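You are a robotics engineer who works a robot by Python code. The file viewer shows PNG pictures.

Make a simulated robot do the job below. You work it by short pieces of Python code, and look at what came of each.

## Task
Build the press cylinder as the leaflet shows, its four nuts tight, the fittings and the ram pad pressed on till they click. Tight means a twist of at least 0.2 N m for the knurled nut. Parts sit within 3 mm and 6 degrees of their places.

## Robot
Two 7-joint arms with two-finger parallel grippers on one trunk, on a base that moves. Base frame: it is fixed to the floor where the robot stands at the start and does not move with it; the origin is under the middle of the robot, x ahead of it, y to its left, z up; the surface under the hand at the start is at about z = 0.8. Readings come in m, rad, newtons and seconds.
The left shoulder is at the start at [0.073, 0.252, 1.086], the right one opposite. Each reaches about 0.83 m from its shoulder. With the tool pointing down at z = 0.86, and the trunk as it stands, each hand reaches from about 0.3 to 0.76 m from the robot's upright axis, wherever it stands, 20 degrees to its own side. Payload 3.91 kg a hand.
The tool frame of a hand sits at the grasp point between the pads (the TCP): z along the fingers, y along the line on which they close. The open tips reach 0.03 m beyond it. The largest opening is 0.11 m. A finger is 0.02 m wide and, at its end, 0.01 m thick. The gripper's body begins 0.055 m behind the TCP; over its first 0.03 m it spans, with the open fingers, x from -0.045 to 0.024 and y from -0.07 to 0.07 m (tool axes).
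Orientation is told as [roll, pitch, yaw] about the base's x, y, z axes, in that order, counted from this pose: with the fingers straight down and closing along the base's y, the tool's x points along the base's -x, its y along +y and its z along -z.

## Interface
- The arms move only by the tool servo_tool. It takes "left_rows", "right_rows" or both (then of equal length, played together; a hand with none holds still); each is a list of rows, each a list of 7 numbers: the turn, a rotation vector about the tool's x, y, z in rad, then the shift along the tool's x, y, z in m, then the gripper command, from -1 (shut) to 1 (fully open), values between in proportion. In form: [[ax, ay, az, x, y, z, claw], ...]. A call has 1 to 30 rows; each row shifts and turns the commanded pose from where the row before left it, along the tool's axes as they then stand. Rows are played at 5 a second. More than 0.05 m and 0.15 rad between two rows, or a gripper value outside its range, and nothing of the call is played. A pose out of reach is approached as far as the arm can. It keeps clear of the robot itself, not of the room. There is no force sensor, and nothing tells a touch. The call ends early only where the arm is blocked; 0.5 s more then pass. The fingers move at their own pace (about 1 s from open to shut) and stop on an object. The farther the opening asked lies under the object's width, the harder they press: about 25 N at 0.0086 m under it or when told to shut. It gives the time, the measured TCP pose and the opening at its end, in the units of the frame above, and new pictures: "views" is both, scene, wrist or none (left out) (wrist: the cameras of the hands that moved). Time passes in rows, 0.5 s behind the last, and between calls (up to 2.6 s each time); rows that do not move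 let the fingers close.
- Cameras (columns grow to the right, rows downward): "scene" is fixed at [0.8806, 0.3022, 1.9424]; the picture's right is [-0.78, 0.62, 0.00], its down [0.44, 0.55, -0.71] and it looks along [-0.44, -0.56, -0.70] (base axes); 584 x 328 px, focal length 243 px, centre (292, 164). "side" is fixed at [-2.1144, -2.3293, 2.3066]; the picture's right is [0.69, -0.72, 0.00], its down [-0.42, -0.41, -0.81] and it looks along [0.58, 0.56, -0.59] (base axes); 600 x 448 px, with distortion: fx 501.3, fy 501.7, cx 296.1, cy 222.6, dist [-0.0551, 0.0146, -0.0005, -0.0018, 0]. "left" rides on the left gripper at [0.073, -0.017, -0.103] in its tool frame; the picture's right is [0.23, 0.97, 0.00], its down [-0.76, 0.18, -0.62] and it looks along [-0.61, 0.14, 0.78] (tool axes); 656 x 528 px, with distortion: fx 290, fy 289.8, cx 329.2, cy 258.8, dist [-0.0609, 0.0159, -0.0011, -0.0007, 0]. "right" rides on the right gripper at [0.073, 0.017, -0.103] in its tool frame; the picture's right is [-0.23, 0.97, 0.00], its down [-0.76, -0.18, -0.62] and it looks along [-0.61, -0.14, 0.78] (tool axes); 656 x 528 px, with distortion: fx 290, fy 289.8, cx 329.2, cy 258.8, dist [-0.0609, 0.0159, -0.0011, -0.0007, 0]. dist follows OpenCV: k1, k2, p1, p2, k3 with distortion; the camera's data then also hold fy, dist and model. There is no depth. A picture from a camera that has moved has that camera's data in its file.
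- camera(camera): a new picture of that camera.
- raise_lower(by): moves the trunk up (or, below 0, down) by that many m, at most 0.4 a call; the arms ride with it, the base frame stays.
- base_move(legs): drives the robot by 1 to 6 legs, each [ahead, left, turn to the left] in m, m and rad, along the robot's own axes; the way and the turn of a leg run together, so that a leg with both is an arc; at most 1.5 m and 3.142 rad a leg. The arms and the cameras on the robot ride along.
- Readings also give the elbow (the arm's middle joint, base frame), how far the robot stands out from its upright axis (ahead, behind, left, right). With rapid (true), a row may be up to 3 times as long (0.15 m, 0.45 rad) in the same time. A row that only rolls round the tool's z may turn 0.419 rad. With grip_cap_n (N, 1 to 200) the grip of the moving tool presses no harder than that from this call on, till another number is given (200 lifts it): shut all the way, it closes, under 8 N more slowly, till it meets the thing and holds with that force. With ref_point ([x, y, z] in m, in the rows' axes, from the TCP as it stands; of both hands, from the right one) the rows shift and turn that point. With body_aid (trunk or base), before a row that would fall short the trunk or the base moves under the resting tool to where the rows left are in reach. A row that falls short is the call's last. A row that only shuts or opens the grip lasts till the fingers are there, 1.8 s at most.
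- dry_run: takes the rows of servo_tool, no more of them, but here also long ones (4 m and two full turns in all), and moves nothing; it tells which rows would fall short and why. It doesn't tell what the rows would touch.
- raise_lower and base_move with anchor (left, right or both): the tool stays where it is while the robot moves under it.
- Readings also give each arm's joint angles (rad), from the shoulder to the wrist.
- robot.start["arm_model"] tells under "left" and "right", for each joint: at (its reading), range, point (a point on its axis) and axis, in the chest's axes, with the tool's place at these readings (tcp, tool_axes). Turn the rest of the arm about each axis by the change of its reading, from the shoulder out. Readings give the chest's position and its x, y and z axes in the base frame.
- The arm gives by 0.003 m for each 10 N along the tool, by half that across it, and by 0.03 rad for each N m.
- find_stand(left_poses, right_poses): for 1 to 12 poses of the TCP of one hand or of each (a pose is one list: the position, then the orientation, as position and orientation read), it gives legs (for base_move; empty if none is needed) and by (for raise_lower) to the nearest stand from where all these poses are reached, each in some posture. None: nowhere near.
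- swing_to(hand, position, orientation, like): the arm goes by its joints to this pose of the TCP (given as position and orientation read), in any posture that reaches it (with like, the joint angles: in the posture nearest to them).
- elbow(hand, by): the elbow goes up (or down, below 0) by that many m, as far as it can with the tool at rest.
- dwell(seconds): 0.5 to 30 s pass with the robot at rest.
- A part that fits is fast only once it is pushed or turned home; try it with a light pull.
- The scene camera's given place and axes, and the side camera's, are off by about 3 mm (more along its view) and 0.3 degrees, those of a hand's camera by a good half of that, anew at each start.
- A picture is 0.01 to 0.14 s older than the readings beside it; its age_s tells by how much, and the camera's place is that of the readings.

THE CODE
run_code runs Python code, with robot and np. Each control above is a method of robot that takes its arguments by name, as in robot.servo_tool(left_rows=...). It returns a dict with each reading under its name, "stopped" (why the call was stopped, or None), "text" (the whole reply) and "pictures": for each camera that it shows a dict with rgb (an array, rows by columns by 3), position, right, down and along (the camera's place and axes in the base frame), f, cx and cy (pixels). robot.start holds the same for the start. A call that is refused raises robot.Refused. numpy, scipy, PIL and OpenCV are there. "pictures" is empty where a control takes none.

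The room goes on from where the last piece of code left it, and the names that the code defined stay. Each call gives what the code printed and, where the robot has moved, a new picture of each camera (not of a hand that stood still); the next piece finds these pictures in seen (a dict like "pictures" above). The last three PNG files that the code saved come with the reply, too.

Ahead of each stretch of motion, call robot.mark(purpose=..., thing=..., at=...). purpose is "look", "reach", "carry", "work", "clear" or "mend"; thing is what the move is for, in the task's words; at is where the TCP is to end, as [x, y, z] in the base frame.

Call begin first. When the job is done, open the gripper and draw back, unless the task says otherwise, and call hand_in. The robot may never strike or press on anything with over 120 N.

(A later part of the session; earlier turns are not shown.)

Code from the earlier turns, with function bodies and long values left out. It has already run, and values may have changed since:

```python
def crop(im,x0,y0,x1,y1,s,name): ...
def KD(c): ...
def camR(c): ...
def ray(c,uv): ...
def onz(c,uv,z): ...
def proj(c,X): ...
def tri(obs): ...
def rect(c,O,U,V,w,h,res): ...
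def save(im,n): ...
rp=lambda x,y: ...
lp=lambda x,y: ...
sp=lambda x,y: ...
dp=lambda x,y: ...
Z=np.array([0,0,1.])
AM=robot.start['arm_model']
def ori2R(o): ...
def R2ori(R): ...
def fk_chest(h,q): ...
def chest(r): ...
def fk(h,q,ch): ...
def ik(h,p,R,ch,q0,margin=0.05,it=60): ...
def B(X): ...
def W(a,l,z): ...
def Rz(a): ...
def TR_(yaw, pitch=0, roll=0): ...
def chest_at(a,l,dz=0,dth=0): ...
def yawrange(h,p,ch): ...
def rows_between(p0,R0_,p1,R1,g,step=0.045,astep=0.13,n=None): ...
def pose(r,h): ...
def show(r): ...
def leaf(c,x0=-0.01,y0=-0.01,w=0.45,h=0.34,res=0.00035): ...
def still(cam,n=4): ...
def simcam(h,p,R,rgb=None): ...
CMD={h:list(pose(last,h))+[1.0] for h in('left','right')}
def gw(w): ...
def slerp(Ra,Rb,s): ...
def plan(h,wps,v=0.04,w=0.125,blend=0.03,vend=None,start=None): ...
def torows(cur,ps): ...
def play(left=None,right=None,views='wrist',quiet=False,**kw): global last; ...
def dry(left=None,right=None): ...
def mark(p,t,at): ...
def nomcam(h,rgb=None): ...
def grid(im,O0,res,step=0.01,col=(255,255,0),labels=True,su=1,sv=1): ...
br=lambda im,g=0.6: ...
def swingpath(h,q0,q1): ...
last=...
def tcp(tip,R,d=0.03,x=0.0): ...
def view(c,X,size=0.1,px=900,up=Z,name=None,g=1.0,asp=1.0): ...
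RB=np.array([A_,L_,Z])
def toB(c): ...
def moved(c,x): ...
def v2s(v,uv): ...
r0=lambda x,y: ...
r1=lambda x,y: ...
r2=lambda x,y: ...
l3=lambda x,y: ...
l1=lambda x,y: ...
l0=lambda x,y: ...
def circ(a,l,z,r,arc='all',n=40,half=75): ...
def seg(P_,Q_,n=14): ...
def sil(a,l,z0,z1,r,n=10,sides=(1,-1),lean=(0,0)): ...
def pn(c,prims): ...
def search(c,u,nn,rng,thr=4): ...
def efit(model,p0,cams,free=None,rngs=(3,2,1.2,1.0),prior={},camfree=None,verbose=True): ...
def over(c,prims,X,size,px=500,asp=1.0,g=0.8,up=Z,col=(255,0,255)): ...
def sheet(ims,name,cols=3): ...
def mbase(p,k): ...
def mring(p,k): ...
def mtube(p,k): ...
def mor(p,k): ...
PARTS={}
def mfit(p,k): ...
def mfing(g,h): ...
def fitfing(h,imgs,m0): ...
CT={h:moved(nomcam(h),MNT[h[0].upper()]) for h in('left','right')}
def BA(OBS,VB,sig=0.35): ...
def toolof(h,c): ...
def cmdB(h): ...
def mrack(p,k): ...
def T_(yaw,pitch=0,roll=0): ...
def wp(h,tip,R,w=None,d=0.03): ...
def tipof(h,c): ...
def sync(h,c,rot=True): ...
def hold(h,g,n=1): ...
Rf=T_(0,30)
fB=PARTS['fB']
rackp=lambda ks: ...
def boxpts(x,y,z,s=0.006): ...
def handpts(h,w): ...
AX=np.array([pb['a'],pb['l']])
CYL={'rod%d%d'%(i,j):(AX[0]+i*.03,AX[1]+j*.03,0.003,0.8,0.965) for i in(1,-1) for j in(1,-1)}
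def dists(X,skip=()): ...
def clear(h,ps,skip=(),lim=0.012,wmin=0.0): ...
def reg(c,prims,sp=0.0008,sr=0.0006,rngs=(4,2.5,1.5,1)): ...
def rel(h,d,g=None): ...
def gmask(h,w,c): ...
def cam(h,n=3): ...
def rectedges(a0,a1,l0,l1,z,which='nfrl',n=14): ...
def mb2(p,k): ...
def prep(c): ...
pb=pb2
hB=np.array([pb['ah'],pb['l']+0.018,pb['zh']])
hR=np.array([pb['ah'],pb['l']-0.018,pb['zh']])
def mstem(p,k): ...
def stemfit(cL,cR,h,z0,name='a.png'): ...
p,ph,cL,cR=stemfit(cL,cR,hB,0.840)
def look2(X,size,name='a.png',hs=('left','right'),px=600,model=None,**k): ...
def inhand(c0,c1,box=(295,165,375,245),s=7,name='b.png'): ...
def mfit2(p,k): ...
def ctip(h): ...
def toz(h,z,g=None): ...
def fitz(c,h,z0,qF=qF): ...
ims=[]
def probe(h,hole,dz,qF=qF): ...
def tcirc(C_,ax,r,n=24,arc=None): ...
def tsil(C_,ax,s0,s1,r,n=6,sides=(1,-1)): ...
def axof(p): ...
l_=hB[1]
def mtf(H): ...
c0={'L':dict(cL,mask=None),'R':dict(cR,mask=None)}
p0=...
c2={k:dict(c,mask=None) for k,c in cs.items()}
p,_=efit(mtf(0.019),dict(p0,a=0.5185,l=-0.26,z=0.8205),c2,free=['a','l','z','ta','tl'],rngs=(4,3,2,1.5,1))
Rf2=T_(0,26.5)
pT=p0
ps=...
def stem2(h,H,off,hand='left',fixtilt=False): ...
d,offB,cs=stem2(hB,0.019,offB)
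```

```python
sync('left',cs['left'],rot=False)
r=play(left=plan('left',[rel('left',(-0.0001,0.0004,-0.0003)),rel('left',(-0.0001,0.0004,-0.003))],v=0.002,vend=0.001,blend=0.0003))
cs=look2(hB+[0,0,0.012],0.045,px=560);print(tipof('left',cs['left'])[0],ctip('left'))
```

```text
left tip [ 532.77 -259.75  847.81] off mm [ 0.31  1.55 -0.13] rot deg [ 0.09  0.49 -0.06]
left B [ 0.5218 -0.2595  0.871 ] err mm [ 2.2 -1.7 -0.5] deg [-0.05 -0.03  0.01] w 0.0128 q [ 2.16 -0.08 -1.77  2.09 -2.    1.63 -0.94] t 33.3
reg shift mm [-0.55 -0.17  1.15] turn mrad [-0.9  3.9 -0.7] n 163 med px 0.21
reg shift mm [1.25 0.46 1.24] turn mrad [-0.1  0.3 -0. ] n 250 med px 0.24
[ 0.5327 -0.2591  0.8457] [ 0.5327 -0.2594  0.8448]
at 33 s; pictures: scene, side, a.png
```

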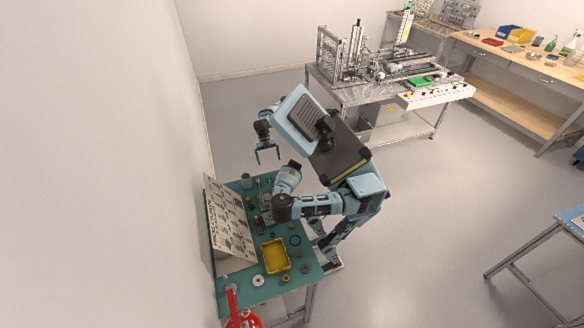

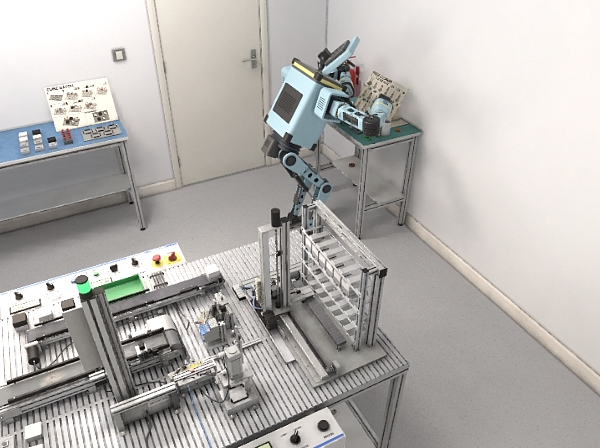

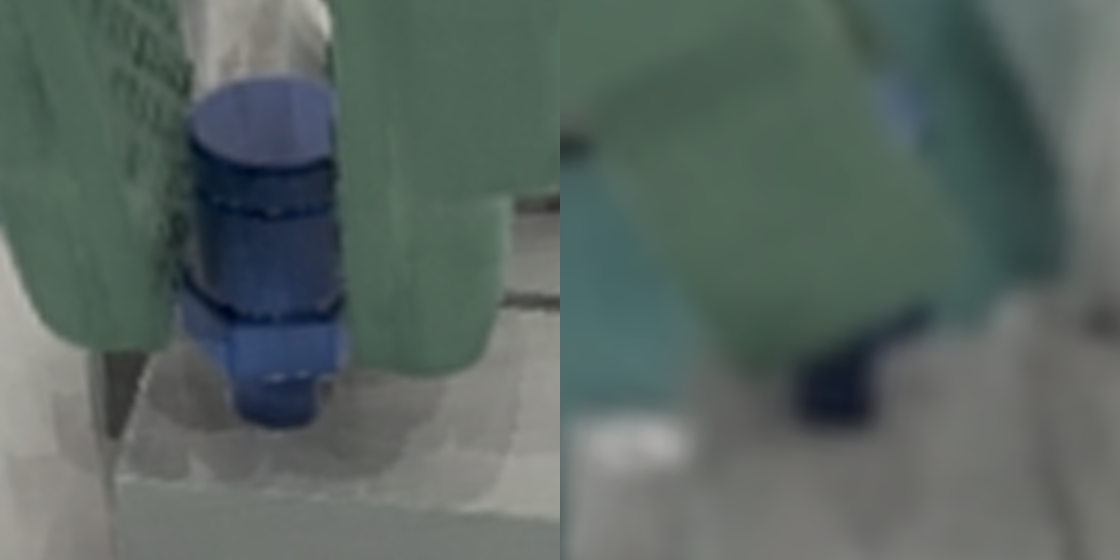

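```python
def probe(h,hole,H,off,tag=''):
    c=reg(cam(h),mb2(pb,'L'));t=tipof(h,c)[0];cc=dict(c,mask=None);g=t+off
    m=lambda p,k:[tcirc(np.array([p['a'],p['l'],p['z']]),Z,0.0063,24,(-170,40)),tcirc(np.array([p['a'],p['l'],p['z']]),Z,0.0063,6,(140,180))]
    p,_=efit(m,dict(a=hole[0],l=hole[1],z=g[2]+H+pT['s']),{'c':cc},free=['l','z'],rngs=(3,2,1.5,1),prior=dict(l=2e-4),verbose=False)
    print('  cmd tip z %.2f  tip'%(ctip(h)[2]*1e3),np.round(t*1e3,2),'top z %.2f l %.2f'%(1e3*p['z'],1e3*p['l']),'give %.1f'%(1e3*(t[2]-ctip(h)[2])))
    ims.append(over(c,m(p,0),hole+[0,0,0.010],0.04,420));return t,p['z'],c
ims=[];mark('work','press the blue fitting home',CMD['left'][0]-Z*0.016)
for z in(0.8365,0.832,0.828):
    play(left=plan('left',[toz('left',z)],v=0.003,vend=0.0015));t,zt,c=probe('left',hB,0.019,offB)
    if t[2]>0.8405 or abs(t[0]-0.5327)>0.0012: break
sheet(ims,'a.png',3)
```

```text
left B [ 0.5208 -0.2605  0.8644] err mm [ 1.2 -2.7  1.2] deg [-0.15 -0.26  0.02] w 0.0128 q [ 2.15 -0.08 -1.79  2.09 -2.02  1.63 -0.93] t 34.5
reg shift mm [-0.39  1.1   1.25] turn mrad [-0.2  0.1  0. ] n 149 med px 0.24
  cmd tip z 836.50  tip [ 532.57 -259.11  839.03] top z 849.64 l -259.00 give 2.5
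left B [ 0.5212 -0.2612  0.8644] err mm [ 1.6 -3.4  5.7] deg [-0.15 -0.37  0.02] w 0.0128 q [ 2.15 -0.08 -1.79  2.09 -2.02  1.63 -0.93] t 35.2
reg shift mm [-0.36  1.34  0.47] turn mrad [-0.  -0.1 -0.2] n 146 med px 0.23
  cmd tip z 832.00  tip [ 532.78 -259.52  838.33] top z 849.04 l -259.42 give 6.3
left B [ 0.521  -0.2613  0.8643] err mm [ 1.5 -3.5  9.6] deg [-0.1  -0.77  0.04] w 0.0127 q [ 2.15 -0.09 -1.79  2.09 -2.02  1.63 -0.92] t 36.0
reg shift mm [-2.28  0.83  0.96] turn mrad [0.3 0.3 0. ] n 147 med px 0.23
  cmd tip z 828.00  tip [ 532.82 -259.53  838.28] top z 849.05 l -259.41 give 10.3
at 36 s; pictures: scene, left, side, a.png
```

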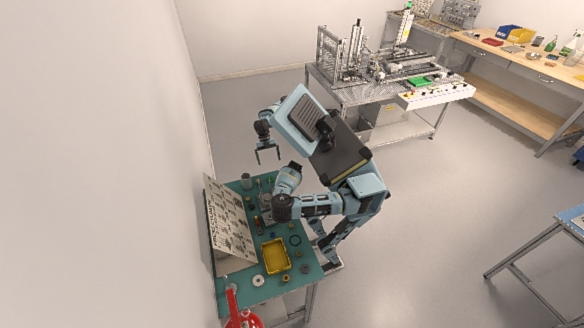

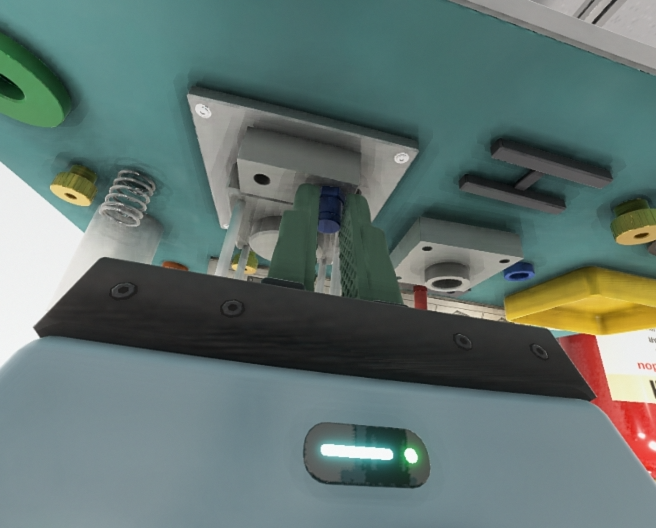

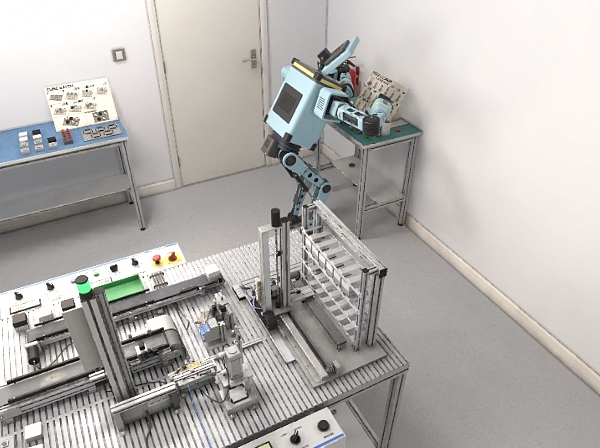

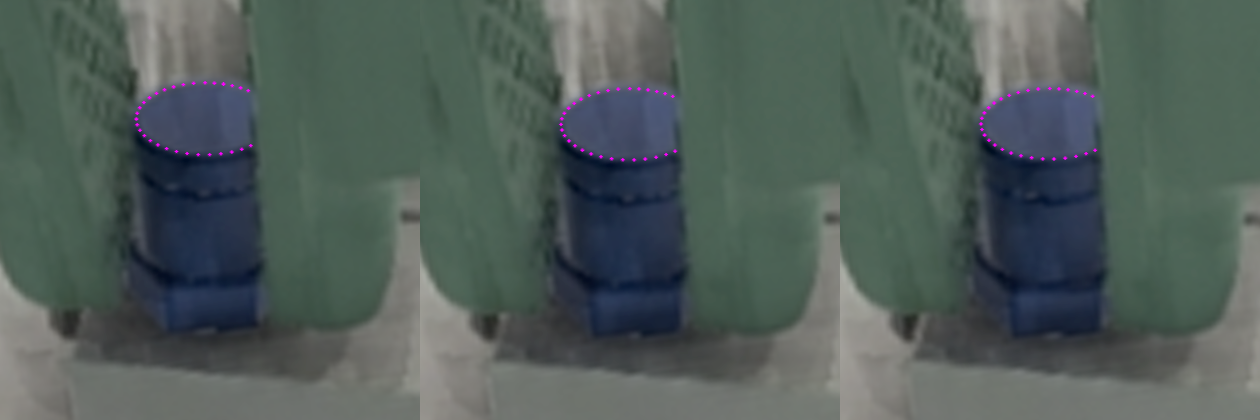

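```python
ims=[];mark('work','light pull on the blue fitting',CMD['left'][0]+Z*0.014)
play(left=plan('left',[toz('left',0.8368)],v=0.005,vend=0.003));t,zt,c=probe('left',hB,0.019,offB)
ps=hold('left',-1.0,1)+plan('left',[toz('left',0.8425)],v=0.002,vend=0.002)
play(left=ps,grip_cap_n=2);t,zt,c=probe('left',hB,0.019,offB-[0,0,0.002])
sheet(ims,'a.png',3)
```

```text
left B [ 0.5213 -0.2613  0.8644] err mm [ 1.7 -3.5  0.9] deg [-0.15 -0.49  0.07] w 0.0127 q [ 2.15 -0.08 -1.79  2.09 -2.02  1.63 -0.92] t 36.8
reg shift mm [-1.2   1.01  0.95] turn mrad [-0.2 -0.2 -0.2] n 147 med px 0.24
  cmd tip z 836.80  tip [ 532.85 -259.54  838.34] top z 849.19 l -259.46 give 1.5
left B [ 0.5194 -0.2601  0.867 ] err mm [-0.2 -2.3 -2.2] deg [-0.15 -0.09  0.02] w 0.0137 q [ 2.15 -0.08 -1.78  2.1  -2.01  1.63 -0.93] t 38.1
reg shift mm [-1.32  1.91  2.06] turn mrad [ 1.2  0.3 -0.7] n 152 med px 0.20
  cmd tip z 842.50  tip [ 532.2  -259.5   840.72] top z 849.47 l -259.55 give -1.8
at 38 s; pictures: scene, side, a.png
```

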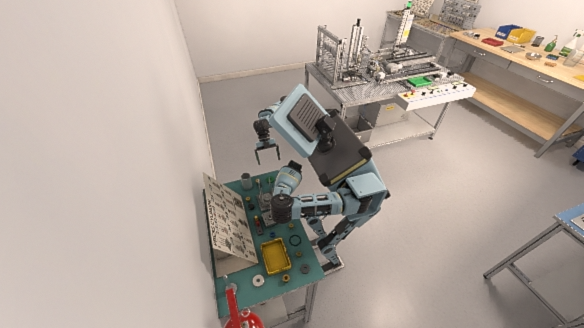

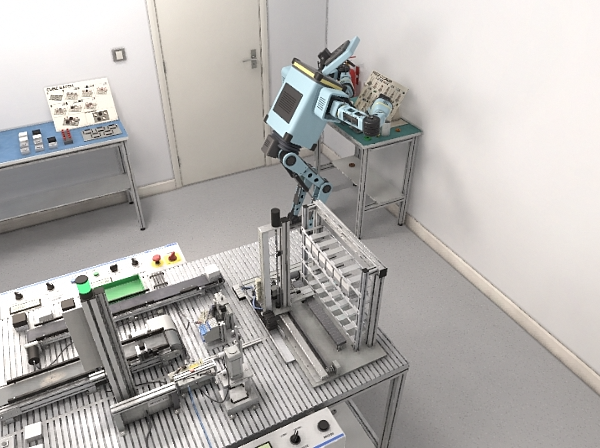

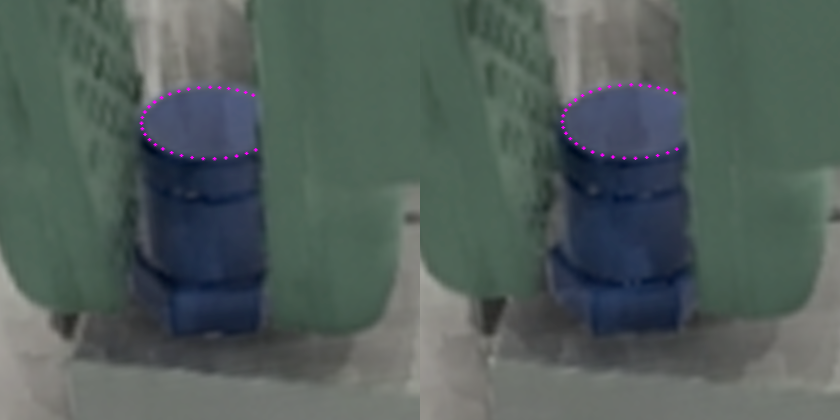

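```python
CYL['fBin']=(hB[0],hB[1],0.008,0.8,0.850)
fR=PARTS['fR']
mark('clear','the blue fitting',CMD['left'][0]+Z*0.03)
play(left=hold('left',gw(0.025)),grip_cap_n=200,views='none',quiet=True)
ps=plan('left',[wp('left',(0.529,hB[1],0.872),Rf2),wp('left',(0.53,-0.15,0.885),Rf2),wp('left',(fR['a']+0.001,fR['l'],0.875),Rf2),wp('left',(fR['a']+0.001,fR['l'],0.846),Rf2)],v=0.04,vend=0.008,blend=0.03)
if clear('left',ps,skip=('fBin','base','fR','fY'))>0.005:
    dry(left=ps);mark('reach','the red fitting',ps[-1][0]);r=play(left=ps)
    def mfit(p,k): return [circ(p['a'],p['l'],p['z'],0.0065,n=24),sil(p['a'],p['l'],p['z']-0.014,p['z']-0.006,0.006,n=6)]
    c=cam('left');c=reg(c,rackp(['fR','fY']));sync('left',c,rot=False)
    save(over(c,rackp(['fR','fY']),(0.677,-0.133,0.83),0.11,800,asp=0.6),'a.png')
```

```text
near: {}
dry 11 every row is in reach
left B [ 0.6642 -0.1327  0.8707] err mm [-0.9 -1.4 -2. ] deg [-0.31 -0.09 -0.17] w 0.0254 q [ 2.17  0.43 -1.79  2.06 -2.08  1.42 -1.42] t 42.0
reg shift mm [0.51 0.14 0.29] turn mrad [ 0.5 -0.2 -0.3] n 100 med px 0.34
left tip [ 677.04 -132.26  843.92] off mm [1.43 0.96 1.95] rot deg [ 0.39  0.18 -0.01]
at 42 s; pictures: scene, left, side, a.png
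```

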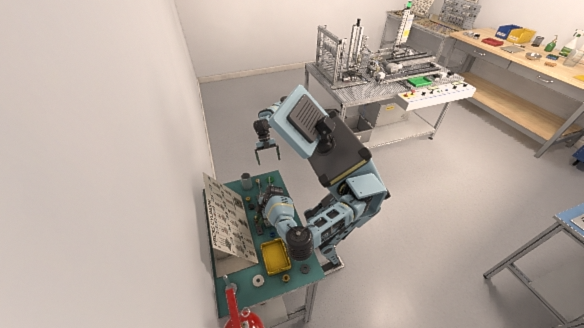

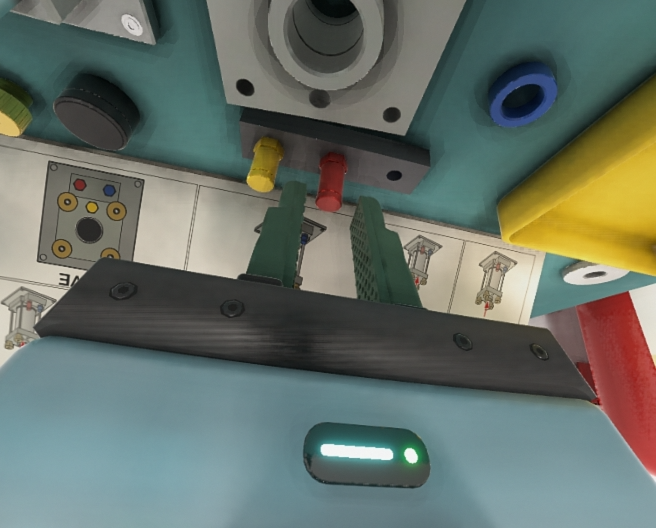

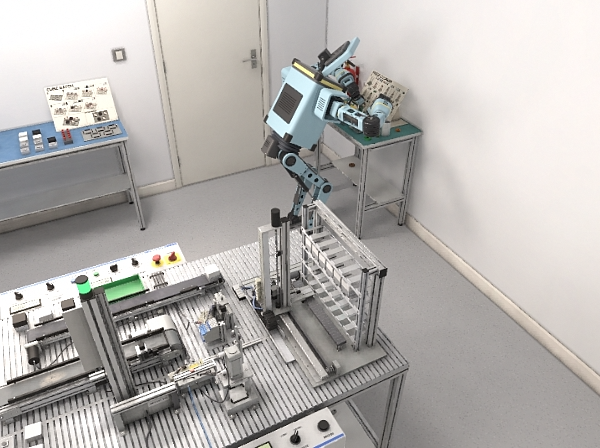

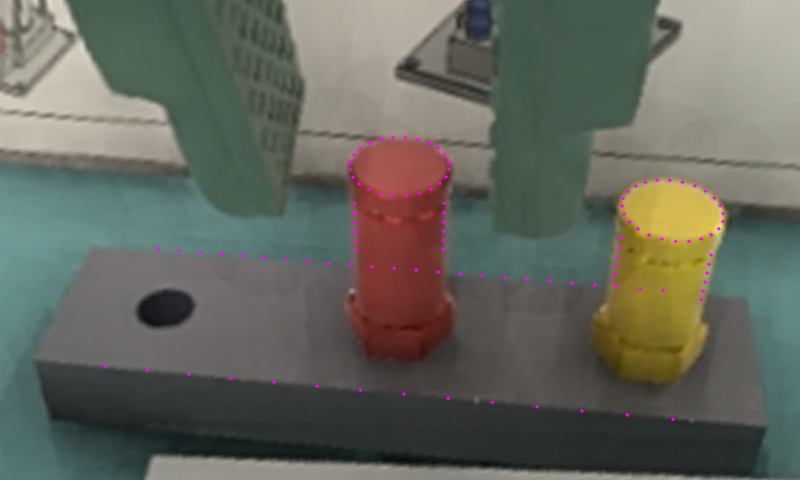

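```python
ps=plan('left',[wp('left',(fR['a']+0.0005,fR['l'],0.822),Rf2)],v=0.015,vend=0.004)
ps+=[[ps[-1][0],ps[-1][1],-1.0]]
r=play(left=ps)
c=cam('left');c=reg(c,rackp(['fY'])+[circ(fB['a'],fB['l'],0.8134,0.004)]);t=tipof('left',c)[0];print(t)
offR=np.array([fR['a'],fR['l'],0.8037])-t;offR[1]=0;print(offR)
del CYL['fR']
if 0.0115<r['left_grip_width']<0.0145:
    ps=plan('left',[rel('left',(0,0,0.052)),wp('left',(0.54,-0.145,0.882),Rf2),wp('left',(0.528,-0.21,0.882),Rf2),wp('left',(0.531,hR[1],0.88),Rf2),wp('left',hR+[0,0,0.0075]-offR,Rf2)],v=0.035,vend=0.004,blend=0.02)
    if clear('left',ps,wmin=0.013,skip=('fY',))>0.003:
        dry(left=ps);mark('carry','the red fitting',ps[-1][0]);r=play(left=ps)
        d,offR,cs=stem2(hR,0.0283,offR)
```

```text
left B [ 0.6651 -0.133   0.8492] err mm [-0.6 -1.1 -1.6] deg [-0.26 -0.09 -0.03] w 0.0128 q [ 2.13  0.42 -1.82  2.04 -2.13  1.4  -1.41] t 43.5
reg shift mm [-0.7  -0.03  0.61] turn mrad [ 8.   1.2 -3.8] n 90 med px 0.22
[ 0.6774 -0.1326  0.8236]
[-0.0002  0.     -0.0199]
near: {'fing-rod-1-1': 11.7, 'fing-cap': 8.1}
dry 14 every row is in reach
left B [ 0.5218 -0.2971  0.8836] err mm [-0.7 -2.6 -1.9] deg [-0.26 -0.09 -0.03] w 0.0127 q [ 2.2  -0.16 -1.71  1.98 -1.94  1.65 -0.98] t 46.7
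reg shift mm [-1.02  0.4   0.48] turn mrad [ 0.5 -0.1 -0.5] n 143 med px 0.27
reg shift mm [1.04 0.42 0.61] turn mrad [-0.1 -0.1  0. ] n 221 med px 0.25
a=535.45(0.11) l=-295.32(0.06) z=837.23(0.11) ta=0.92(0.27) tl=0.22(0.17) | med px 0.12
stem - hole mm [1.7  0.05 7.83] tilt deg [1.1 0.3] tip [ 534.86 -295.3   857.41] off [  0.59  -0.02 -20.18]
at 47 s; pictures: scene, left, side, a.png
```

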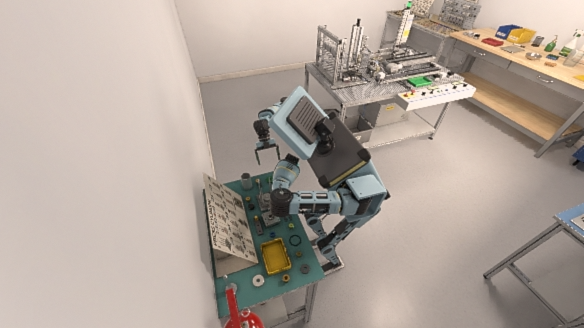

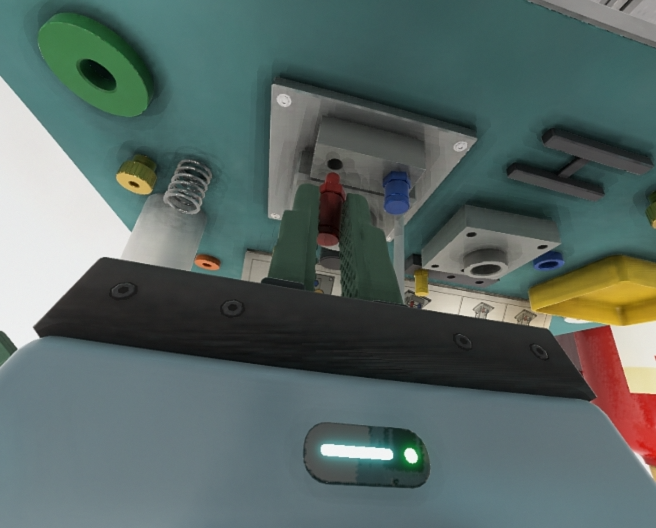

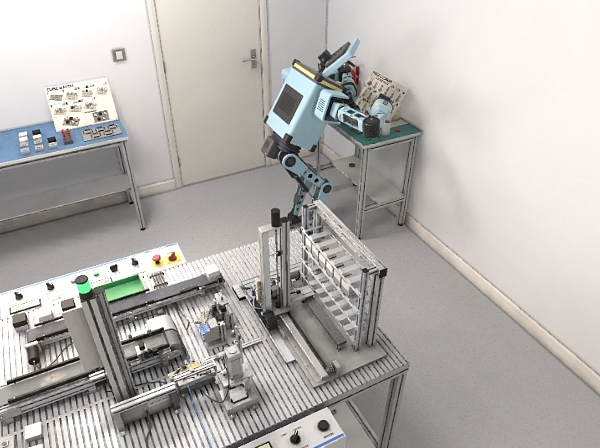

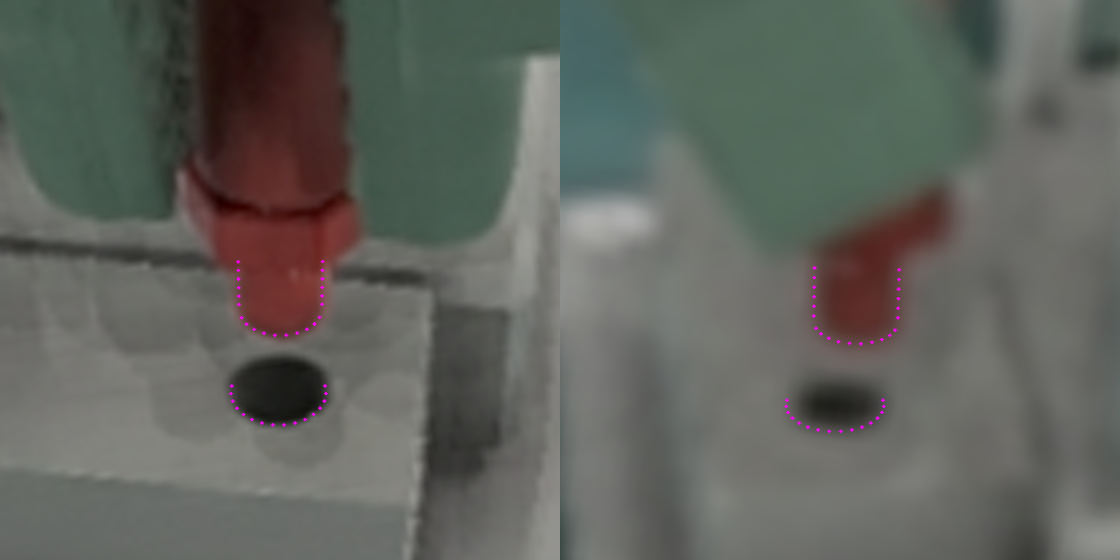

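```python
r=play(left=plan('left',[rel('left',(-0.0015,0,-0.003)),rel('left',(-0.0015,0,-0.0055))],v=0.004,vend=0.001,blend=0.001))
d,offR,cs=stem2(hR,0.0283,offR)
```

```text
left B [ 0.52   -0.296   0.8796] err mm [-1.  -1.5 -0.4] deg [-0.26 -0.09 -0.03] w 0.0127 q [ 2.19 -0.17 -1.72  1.98 -1.95  1.65 -0.97] t 47.7
reg shift mm [-1.4   2.09  2.7 ] turn mrad [-2.5 -0.7 -4. ] n 143 med px 0.26
reg shift mm [1.11 0.46 0.66] turn mrad [-0.1 -0.  -0. ] n 218 med px 0.23
a=533.46(0.11) l=-295.14(0.07) z=832.15(0.14) ta=1.92(0.25) tl=0.31(0.15) | med px 0.11
stem - hole mm [-0.61 -0.03  2.92] tilt deg [2.2 0.4] tip [ 532.6  -295.13  853.1 ] off [  0.86  -0.01 -20.95]
at 48 s; pictures: scene, left, side, a.png
```

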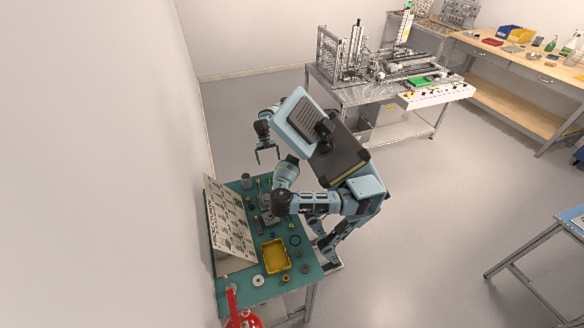

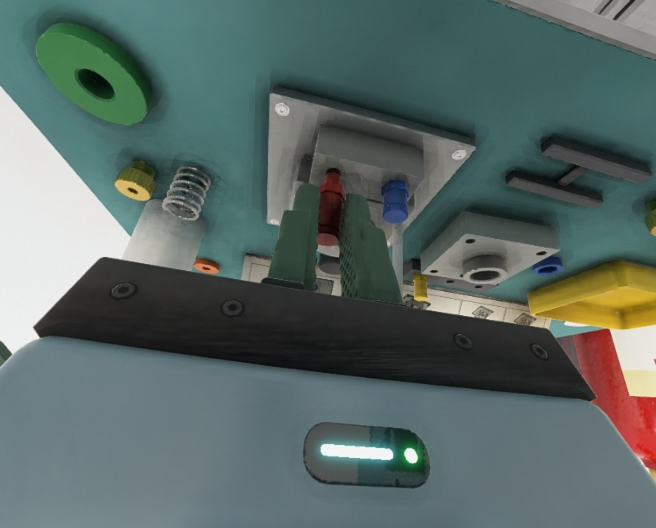

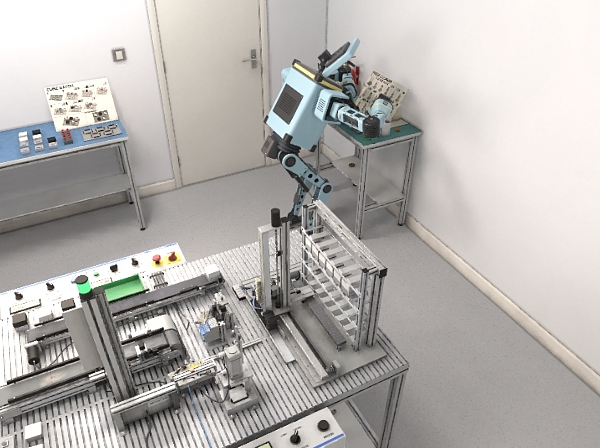

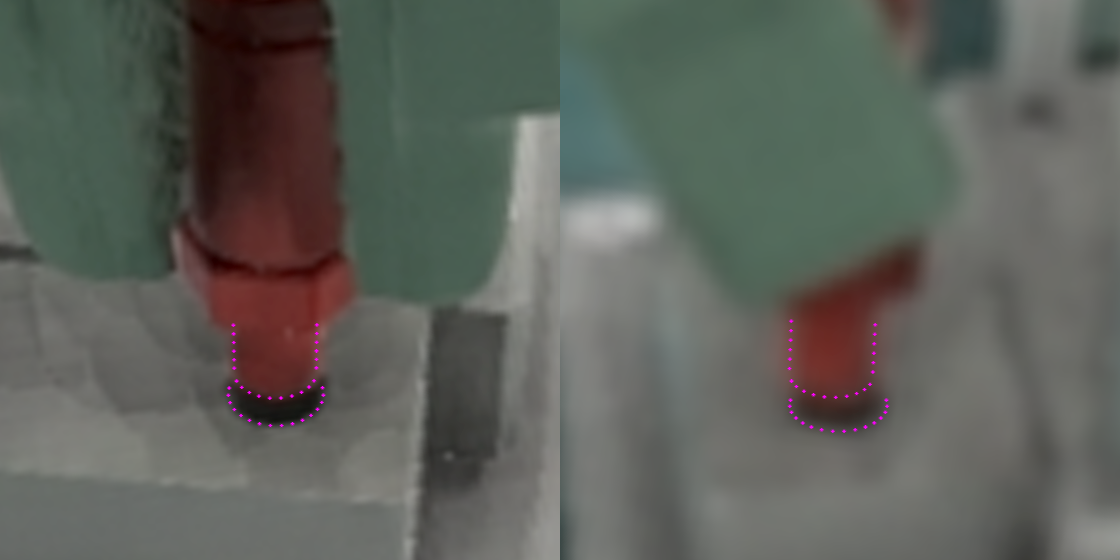

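```python
sync('left',cs['left'],rot=False)
r=play(left=plan('left',[rel('left',(0.0005,0,-0.0015)),rel('left',(0.0005,0,-0.0055))],v=0.003,vend=0.001,blend=0.001))
cs=look2(hR+[0,0,0.012],0.045,px=560);print(tipof('left',cs['left'])[0],ctip('left'))
```

```text
left tip [ 532.6  -295.13  853.1 ] off mm [1.76 0.61 0.03] rot deg [0.45 0.13 0.13]
left B [ 0.52   -0.2974  0.8746] err mm [-1.5 -2.8  0.1] deg [-0.31 -0.2  -0.12] w 0.0127 q [ 2.18 -0.17 -1.73  1.98 -1.96  1.64 -0.97] t 48.8
reg shift mm [-1.11  1.12  0.36] turn mrad [ 2.5  4.2 -1.9] n 140 med px 0.30
reg shift mm [-0.35 -0.65  0.3 ] turn mrad [-0.2 -0.1  0.2] n 230 med px 0.25
[ 0.5338 -0.2954  0.8479] [ 0.5331 -0.2951  0.8476]
at 49 s; pictures: scene, left, side, a.png
```

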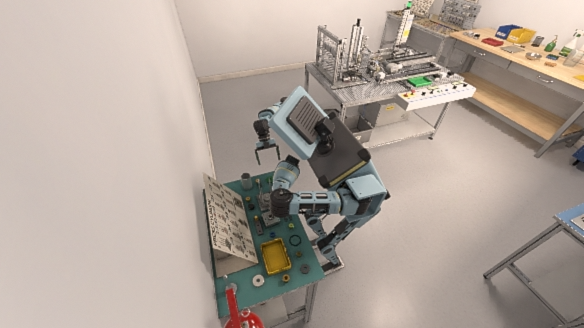

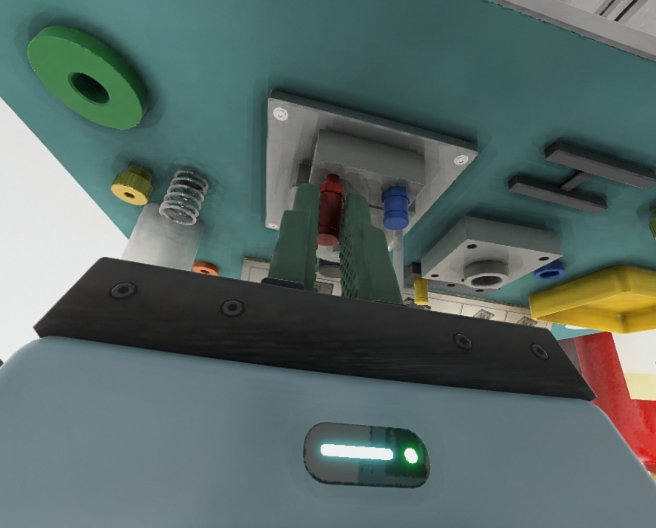

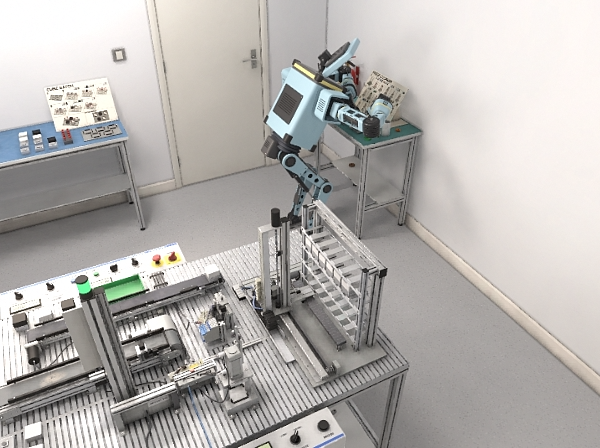

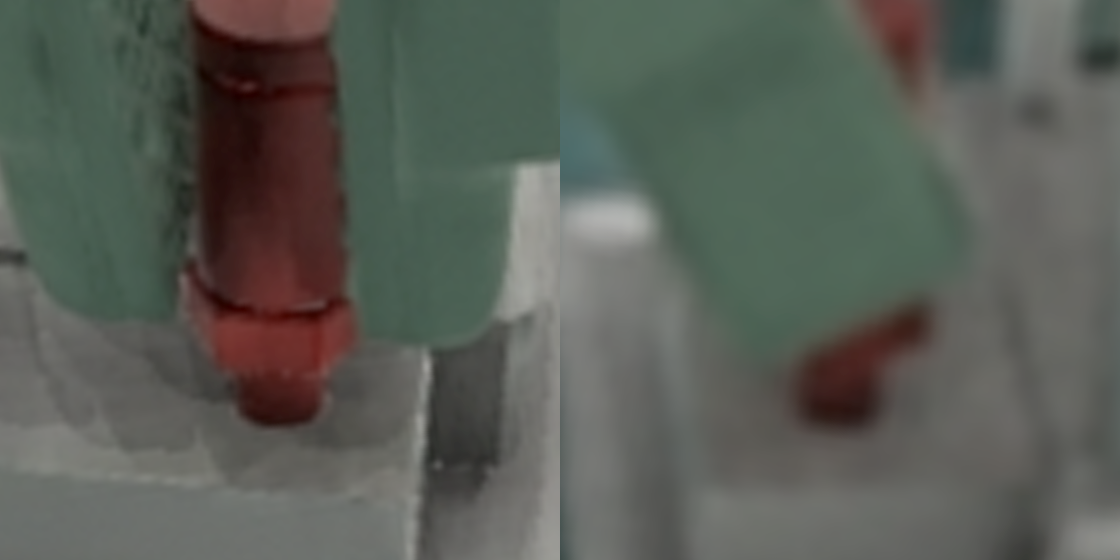

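```python
ims=[];mark('work','press the red fitting home',CMD['left'][0]-Z*0.017);ok=True
for z in(0.8385,0.831):
    play(left=plan('left',[toz('left',z)],v=0.004,vend=0.0015));t,zt,c=probe('left',hR,0.0283,offR)
    if t[2]>0.8425 or abs(t[0]-0.5335)>0.0012: ok=False;break
if ok:
    mark('work','light pull on the red fitting',CMD['left'][0]+Z*0.012)
    play(left=plan('left',[toz('left',t[2]-0.001)],v=0.005,vend=0.003),views='none')
    play(left=hold('left',-1.0,1)+plan('left',[toz('left',t[2]+0.004)],v=0.002,vend=0.002),grip_cap_n=2);t,zt,c=probe('left',hR,0.0283,offR-[0,0,0.002])
sheet(ims,'a.png',3)
```

```text
left B [ 0.5218 -0.2961  0.8695] err mm [ 0.3 -1.6  4.1] deg [-0.41 -0.43  0.  ] w 0.0127 q [ 2.18 -0.17 -1.75  1.98 -1.98  1.64 -0.96] t 49.9
reg shift mm [-0.66  0.32  0.69] turn mrad [1.2 0.4 1.5] n 128 med px 0.23
  cmd tip z 838.50  tip [ 533.64 -295.58  842.1 ] top z 860.47 l -295.40 give 3.6
left B [ 0.5212 -0.2958  0.8664] err mm [-0.3 -1.3  8.5] deg [-0.31 -0.77  0.05] w 0.0127 q [ 2.17 -0.18 -1.75  1.98 -1.99  1.64 -0.96] t 50.9
reg shift mm [-0.92  0.42  0.23] turn mrad [ 2.4  0.5 -0.6] n 128 med px 0.20
  cmd tip z 831.00  tip [ 533.54 -295.57  840.35] top z 858.58 l -295.35 give 9.3
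left B [ 0.5216 -0.2959  0.8666] err mm [ 0.1 -1.4  0.4] deg [-0.26  0.03 -0.09] w 0.0127 q [ 2.17 -0.17 -1.75  1.98 -1.98  1.63 -0.96] t 51.7
left B [ 0.5224 -0.2966  0.872 ] err mm [ 0.9 -2.   0.8] deg [-0.31  0.2  -0.17] w 0.0137 q [ 2.18 -0.17 -1.74  1.98 -1.96  1.64 -0.97] t 53.1
reg shift mm [-0.69  0.26  0.4 ] turn mrad [ 0.9  0.1 -0.3] n 132 med px 0.24
  cmd tip z 844.35  tip [ 533.84 -295.25  844.41] top z 859.52 l -295.31 give 0.1
at 53 s; pictures: scene, left, side, a.png
```

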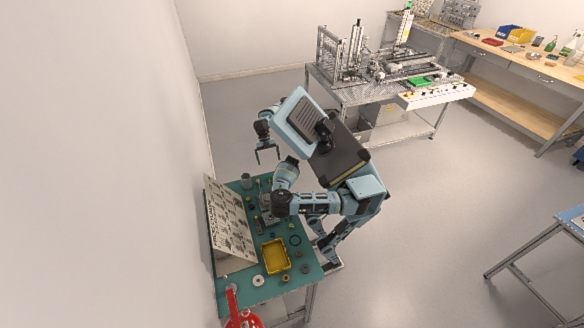

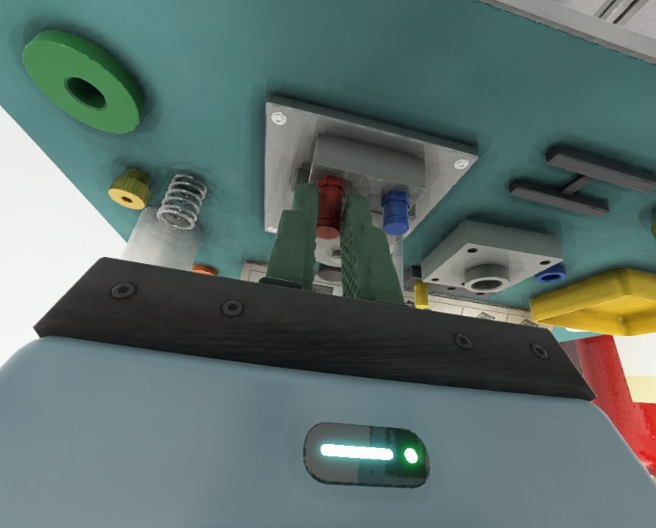

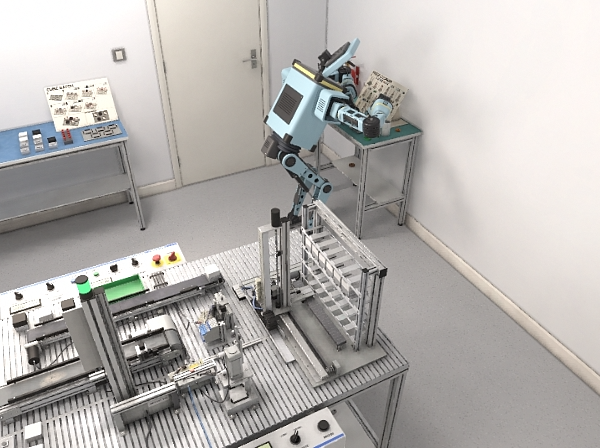

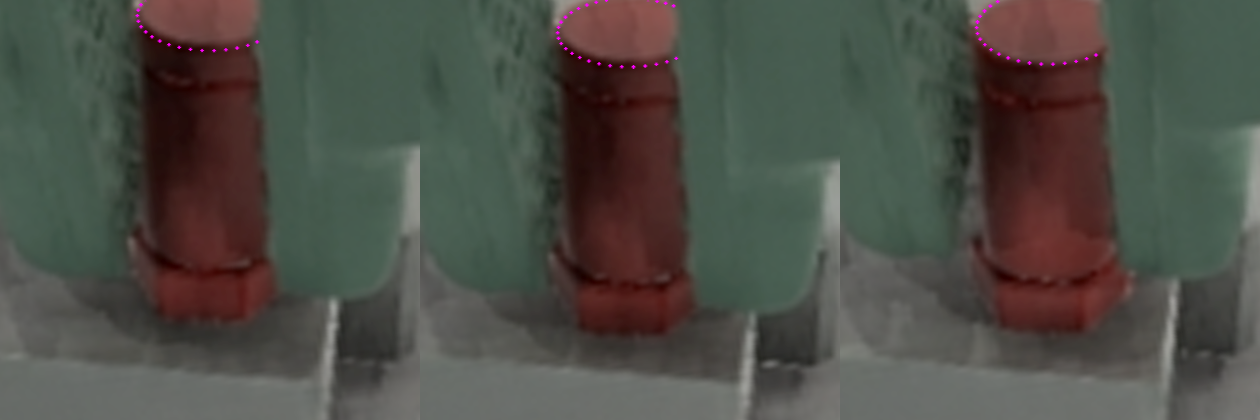

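```python
CYL['fRin']=(hR[0],hR[1],0.008,0.8,0.859)
sync('left',c,rot=False)
def obs(h,yaw,pitch,dist,z,ctr=None):
    R=T_(yaw,pitch);ctr=AX if ctr is None else ctr;y=np.radians(yaw)
    return np.r_[ctr-dist*np.array([np.cos(y),np.sin(y)]),z],R
tipO,RO=obs('left',-62,52,0.105,0.94)
q,e=ik('left',RB.T@(tipO-RO[:,2]*0.03),RB.T@RO,chest(last),last['left_joint angles']);print(np.round(q,2),e)
mark('clear','the red fitting',RB.T@tipO)
play(left=hold('left',gw(0.024)),grip_cap_n=200,views='none',quiet=True)
ps=plan('left',[wp('left',(0.520,hR[1],0.882),Rf2),wp('left',(0.495,-0.235,0.92),T_(-15,32),0.05),wp('left',tipO,RO,0.11)],v=0.04,vend=0.012,blend=0.03)
if clear('left',ps,skip=('fRin','base','fBin'))>0.005:
    rr=dry(left=ps)
    if 'every row is in reach' in rr:
        r=play(left=ps);cL=reg(cam('left'),mb2(pb,'L'));sync('left',cL,rot=False)
        sheet([over(cL,mb2(pb,'L'),(AX[0],AX[1],0.86),0.16,700),over(cL,[],(0.52,-0.48,0.99),0.25,700)],'a.png',2)
```

```text
left tip [ 533.84 -295.25  844.41] off mm [ 1.02  0.72 -0.04] rot deg [0.23 0.06 0.02]
[ 2.73  0.57 -2.21  2.46 -2.51  0.46 -1.69] 0.04238203568281904
near: {}
dry 13 left hand would fall short: row 3, 4, 5, 11, 12 (row 3: the arm would meet the robot's body; short by 0.015 m and 0.052 rad; the last pose is in reach with the trunk moved by 0.1 m; with body_aid the robot looks for a place from which the rows are in reach)
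at 54 s; pictures: scene, left, side
```

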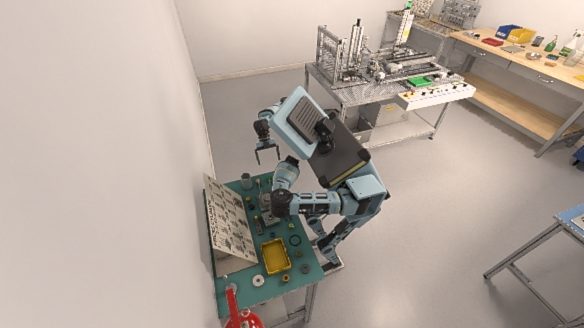

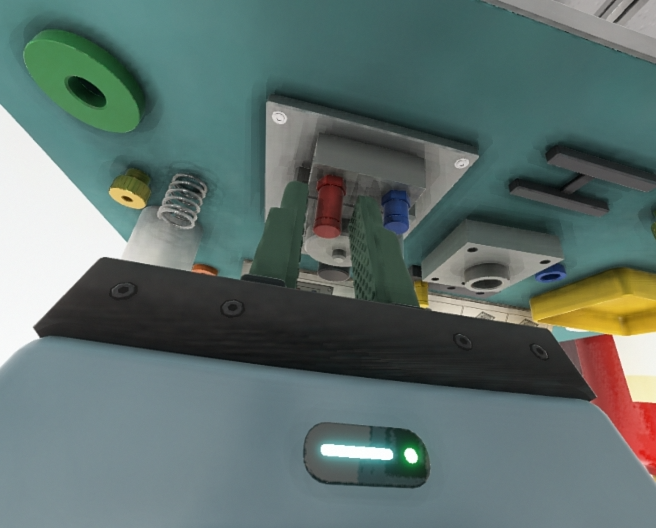

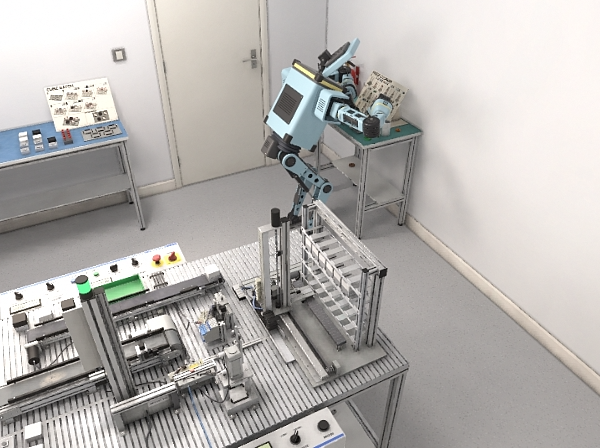

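```python
def ikpath(h,ps,q0=None):
    q=np.array(q0 if q0 is not None else last[h+'_joint angles']);ch=chest(last);em=0
    for p,R,g in ps:
        q,e=ik(h,p,R,ch,q,margin=0.1);em=max(em,e)
    return np.round(q,2),round(em,4)
for yaw,pitch,dist in [(-75,52,0.105),(-82,52,0.105),(-90,52,0.105),(-90,55,0.11),(-100,52,0.105)]:
    tipO,RO=obs('left',yaw,pitch,dist,0.94)
    ps=plan('left',[wp('left',(0.528,hR[1],0.880),Rf2),wp('left',(0.526,-0.20,0.89),T_(-5,27),0.03),wp('left',(0.56,-0.15,0.92),T_(yaw*0.5,40),0.07),wp('left',tipO,RO,0.11)],v=0.04,vend=0.012,blend=0.02)
    print(yaw,pitch,ikpath('left',ps));clear('left',ps,skip=('fRin','base'));dry(left=ps)
```

```text
-75 52 (array([ 2.85,  0.61, -2.41,  2.41, -2.76,  0.12, -1.65]), np.float64(0.048))
near: {'fing-fBin': 5.9}
dry 16 left hand would fall short: row 8, 9, 10, 11, 12 (row 8: joint 4 at its end (1 is at the shoulder); short by 0.013 m and 0.105 rad; another posture of the arm reaches the last pose; with body_aid the robot looks for a place from which the rows are in reach)
-82 52 (array([ 2.87,  0.61, -2.46,  2.35, -2.7 , -0.03, -1.81]), np.float64(0.0459))
near: {'fing-fBin': 5.9}
dry 17 left hand would fall short: row 8, 9, 10, 11, 13 (row 8: joint 4 at its end (1 is at the shoulder); short by 0.013 m and 0.122 rad; another posture of the arm reaches the last pose; with body_aid the robot looks for a place from which the rows are in reach)
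-90 52 (array([ 2.87,  0.55, -2.47,  2.24, -2.76, -0.21, -1.8 ]), np.float64(0.0442))
near: {'fing-fBin': 5.9}
dry 18 left hand would fall short: row 8, 9, 10, 11 (row 8: joint 4 at its end (1 is at the shoulder); short by 0.01 m and 0.105 rad; another posture of the arm reaches the last pose; with body_aid the robot looks for a place from which the rows are in reach)
-90 55 (array([ 2.8 ,  0.63, -2.47,  2.23, -2.76, -0.24, -1.89]), np.float64(0.0442))
near: {'fing-fBin': 5.9}
dry 18 left hand would fall short: row 8, 9, 10, 11 (row 8: joint 4 at its end (1 is at the shoulder); short by 0.011 m and 0.105 rad; another posture of the arm reaches the last pose; with body_aid the robot looks for a place from which the rows are in reach)
-100 52 (array([ 2.78,  0.49, -2.47,  2.05, -2.76, -0.44, -1.93]), np.float64(0.0413))
near: {'fing-fBin': 5.9}
dry 19 left hand would fall short: row 8, 9, 10, 11, 19 (row 8: joint 4 at its end (1 is at the shoulder); short by 0.009 m and 0.087 rad; another posture of the arm reaches the last pose; with body_aid the robot looks for a place from which the rows are in reach)
at 54 s; pictures: scene, side
```

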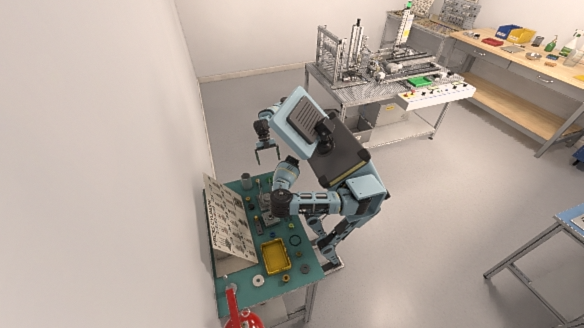

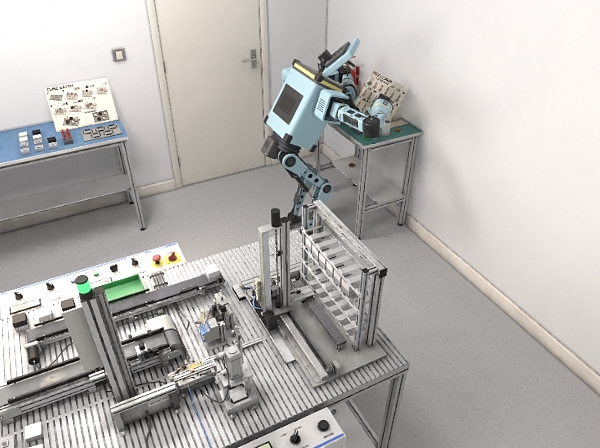

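```python
def visfrac(h,p,R,pts,m):
    c=CT[h];u=proj(c,(pts-p)@R);ok=np.isfinite(u).all(1)&(u[:,0]>15)&(u[:,0]<640)&(u[:,1]>15)&(u[:,1]<510)
    v=np.zeros(len(pts));v[ok]=m[u[ok,1].astype(int),u[ok,0].astype(int)];return v.mean()
def obssearch(h,pts,keep,q0,n=6000,seed=0,zr=(0.88,1.05),top=8,dmax=0.27,w=0.11):
    rs=np.random.RandomState(seed);m=gmask(h,w,None);ch=chest(last);s=1 if h=='left' else -1;out=[]
    HP=np.vstack(list(handpts(h,w).values()))[::7];ctr=pts.mean(0);rg=np.array(AM[h]['range'])
    for i in range(n):
        yaw,pitch,roll=rs.uniform(-75,30)*s,rs.uniform(0,60),rs.uniform(-70,70)
        if h=='right': yaw=rs.uniform(0,150)
        R=T_(yaw,pitch,roll);p=np.array([rs.uniform(0.5,0.7),AX[1]+s*rs.uniform(0.1,0.25),rs.uniform(*zr)])
        cp=p+R@CT[h]['position'];d=np.linalg.norm(cp-ctr)
        if d>dmax: continue
        vf=visfrac(h,p,R,pts,m)
        if vf<0.93: continue
        X=p+HP@R.T
        if keep(X)<0.02 or min(dists(X).values())<0.02: continue
        q,e=ik(h,RB.T@p,RB.T@R,ch,q0,margin=0.22,it=40)
        if e>1e-3 or abs(q[5])<0.45: continue
        out.append((d+0.02*np.abs(q-q0).max()+0.3*(1-vf),np.round([yaw,pitch,roll]),np.round(p+R[:,2]*0.03,3),np.round(cp,3),round(d,3),round(vf,2),np.round(q,2)))
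    out.sort(key=lambda x:x[0])
    for o in out[:top]: print(*o[1:])
    return out
pts=np.array([[AX[0]+r_*np.cos(t),AX[1]+r_*np.sin(t),z] for z in(0.835,0.86,0.88,0.92,0.96,1.0) for r_,t in[(0,0),(0.028,0),(0.028,1.57),(0.028,3.14),(0.028,4.71)]])
keepR=lambda X:np.min(np.maximum(np.abs(X[:,0]-AX[0])-0.075,X[:,1]-(AX[1]+0.05)))
o=obssearch('left',pts,keepR,np.array([2.1,0.5,-1.7,2.1,-1.9,1.4,-1.5]),n=40000)
```

```text
[ -7.  15. -54.] [ 0.62  -0.152  0.904] [ 0.543 -0.045  0.973] 0.245 1.0 [ 1.86  0.92 -1.46  2.14 -1.34  0.66 -2.38]
[  4.   4. -38.] [ 0.587 -0.147  0.949] [ 0.506 -0.085  1.057] 0.256 1.0 [ 2.07  0.83 -1.38  2.28 -1.53  1.05 -1.63]
[-16.  10. -36.] [ 0.645 -0.156  0.944] [ 0.579 -0.07   1.046] 0.249 1.0 [ 2.07  0.72 -1.41  1.96 -1.3   1.11 -2.27]
[-20.  15. -65.] [ 0.646 -0.183  0.933] [ 0.603 -0.05   0.984] 0.24 1.0 [ 1.55  0.66 -0.99  1.82 -1.1   1.07 -2.78]
[-13.  33. -53.] [ 0.622 -0.173  0.902] [ 0.537 -0.057  0.943] 0.229 0.93 [ 1.94  0.9  -1.6   2.19 -1.57  0.47 -2.47]
[ -5.  18. -60.] [ 0.597 -0.173  0.969] [ 0.516 -0.06   1.024] 0.256 1.0 [ 1.91  0.93 -1.37  2.26 -1.4   0.62 -2.2 ]
[-15.   6. -65.] [ 0.635 -0.166  0.907] [ 0.591 -0.039  0.971] 0.246 1.0 [ 1.71  0.79 -1.3   1.85 -0.91  0.89 -2.77]
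[-17.  14. -53.] [ 0.654 -0.17   0.948] [ 0.595 -0.053  1.02 ] 0.25 1.0 [ 1.91  0.77 -1.33  1.9  -1.1   0.92 -2.6 ]
at 54 s; pictures: none, as the robot has not moved
```

```python
tipO=np.array([0.612,-0.153,0.93]);RO=T_(-3,12,-50);m=gmask('left',0.11,None)
print(visfrac('left',tipO-RO[:,2]*0.03,RO,pts,m),visfrac('left',tipO-RO[:,2]*0.03,RO,pts+[0,0,0.08],m))
ps=plan('left',[wp('left',(0.529,hR[1],0.882),Rf2),wp('left',(0.527,-0.21,0.892),T_(0,25,-5),0.026),wp('left',(0.56,-0.155,0.915),T_(0,18,-22),0.06),wp('left',tipO,RO,0.11)],v=0.04,vend=0.012,blend=0.02)
print(ikpath('left',ps))
if clear('left',ps,skip=('fRin','base'))>0.004:
    rr=dry(left=ps)
    if 'every row is in reach' in rr:
        mark('clear','the red fitting',ps[-1][0])
        r=play(left=ps);cL=reg(cam('left'),mb2(pb,'L'));sync('left',cL,rot=False)
        sheet([over(cL,mb2(pb,'L'),(AX[0],AX[1],0.86),0.16,700),over(cL,[],(0.52,-0.48,0.99),0.25,700)],'a.png',2)
```

```text
1.0 0.8
(array([ 1.91,  0.91, -1.39,  2.21, -1.48,  0.78, -2.06]), np.float64(0.0051))
near: {'fing-fBin': 5.9}
dry 12 every row is in reach
left B [ 0.6112 -0.1305  0.9483] err mm [ 1.  -1.3 -0.5] deg [-0.31 -0.13  0.16] w 0.1098 q [ 1.88  0.91 -1.38  2.21 -1.5   0.78 -2.06] t 56.6
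reg shift mm [-0.77  1.67  0.37] turn mrad [ 2.3 -1.4 -1.5] n 160 med px 0.16
left tip [ 613.36 -152.06  930.43] off mm [-0.34 -0.22 -0.47] rot deg [ 0.19  0.22 -0.17]
at 57 s; pictures: scene, left, side, a.png
```

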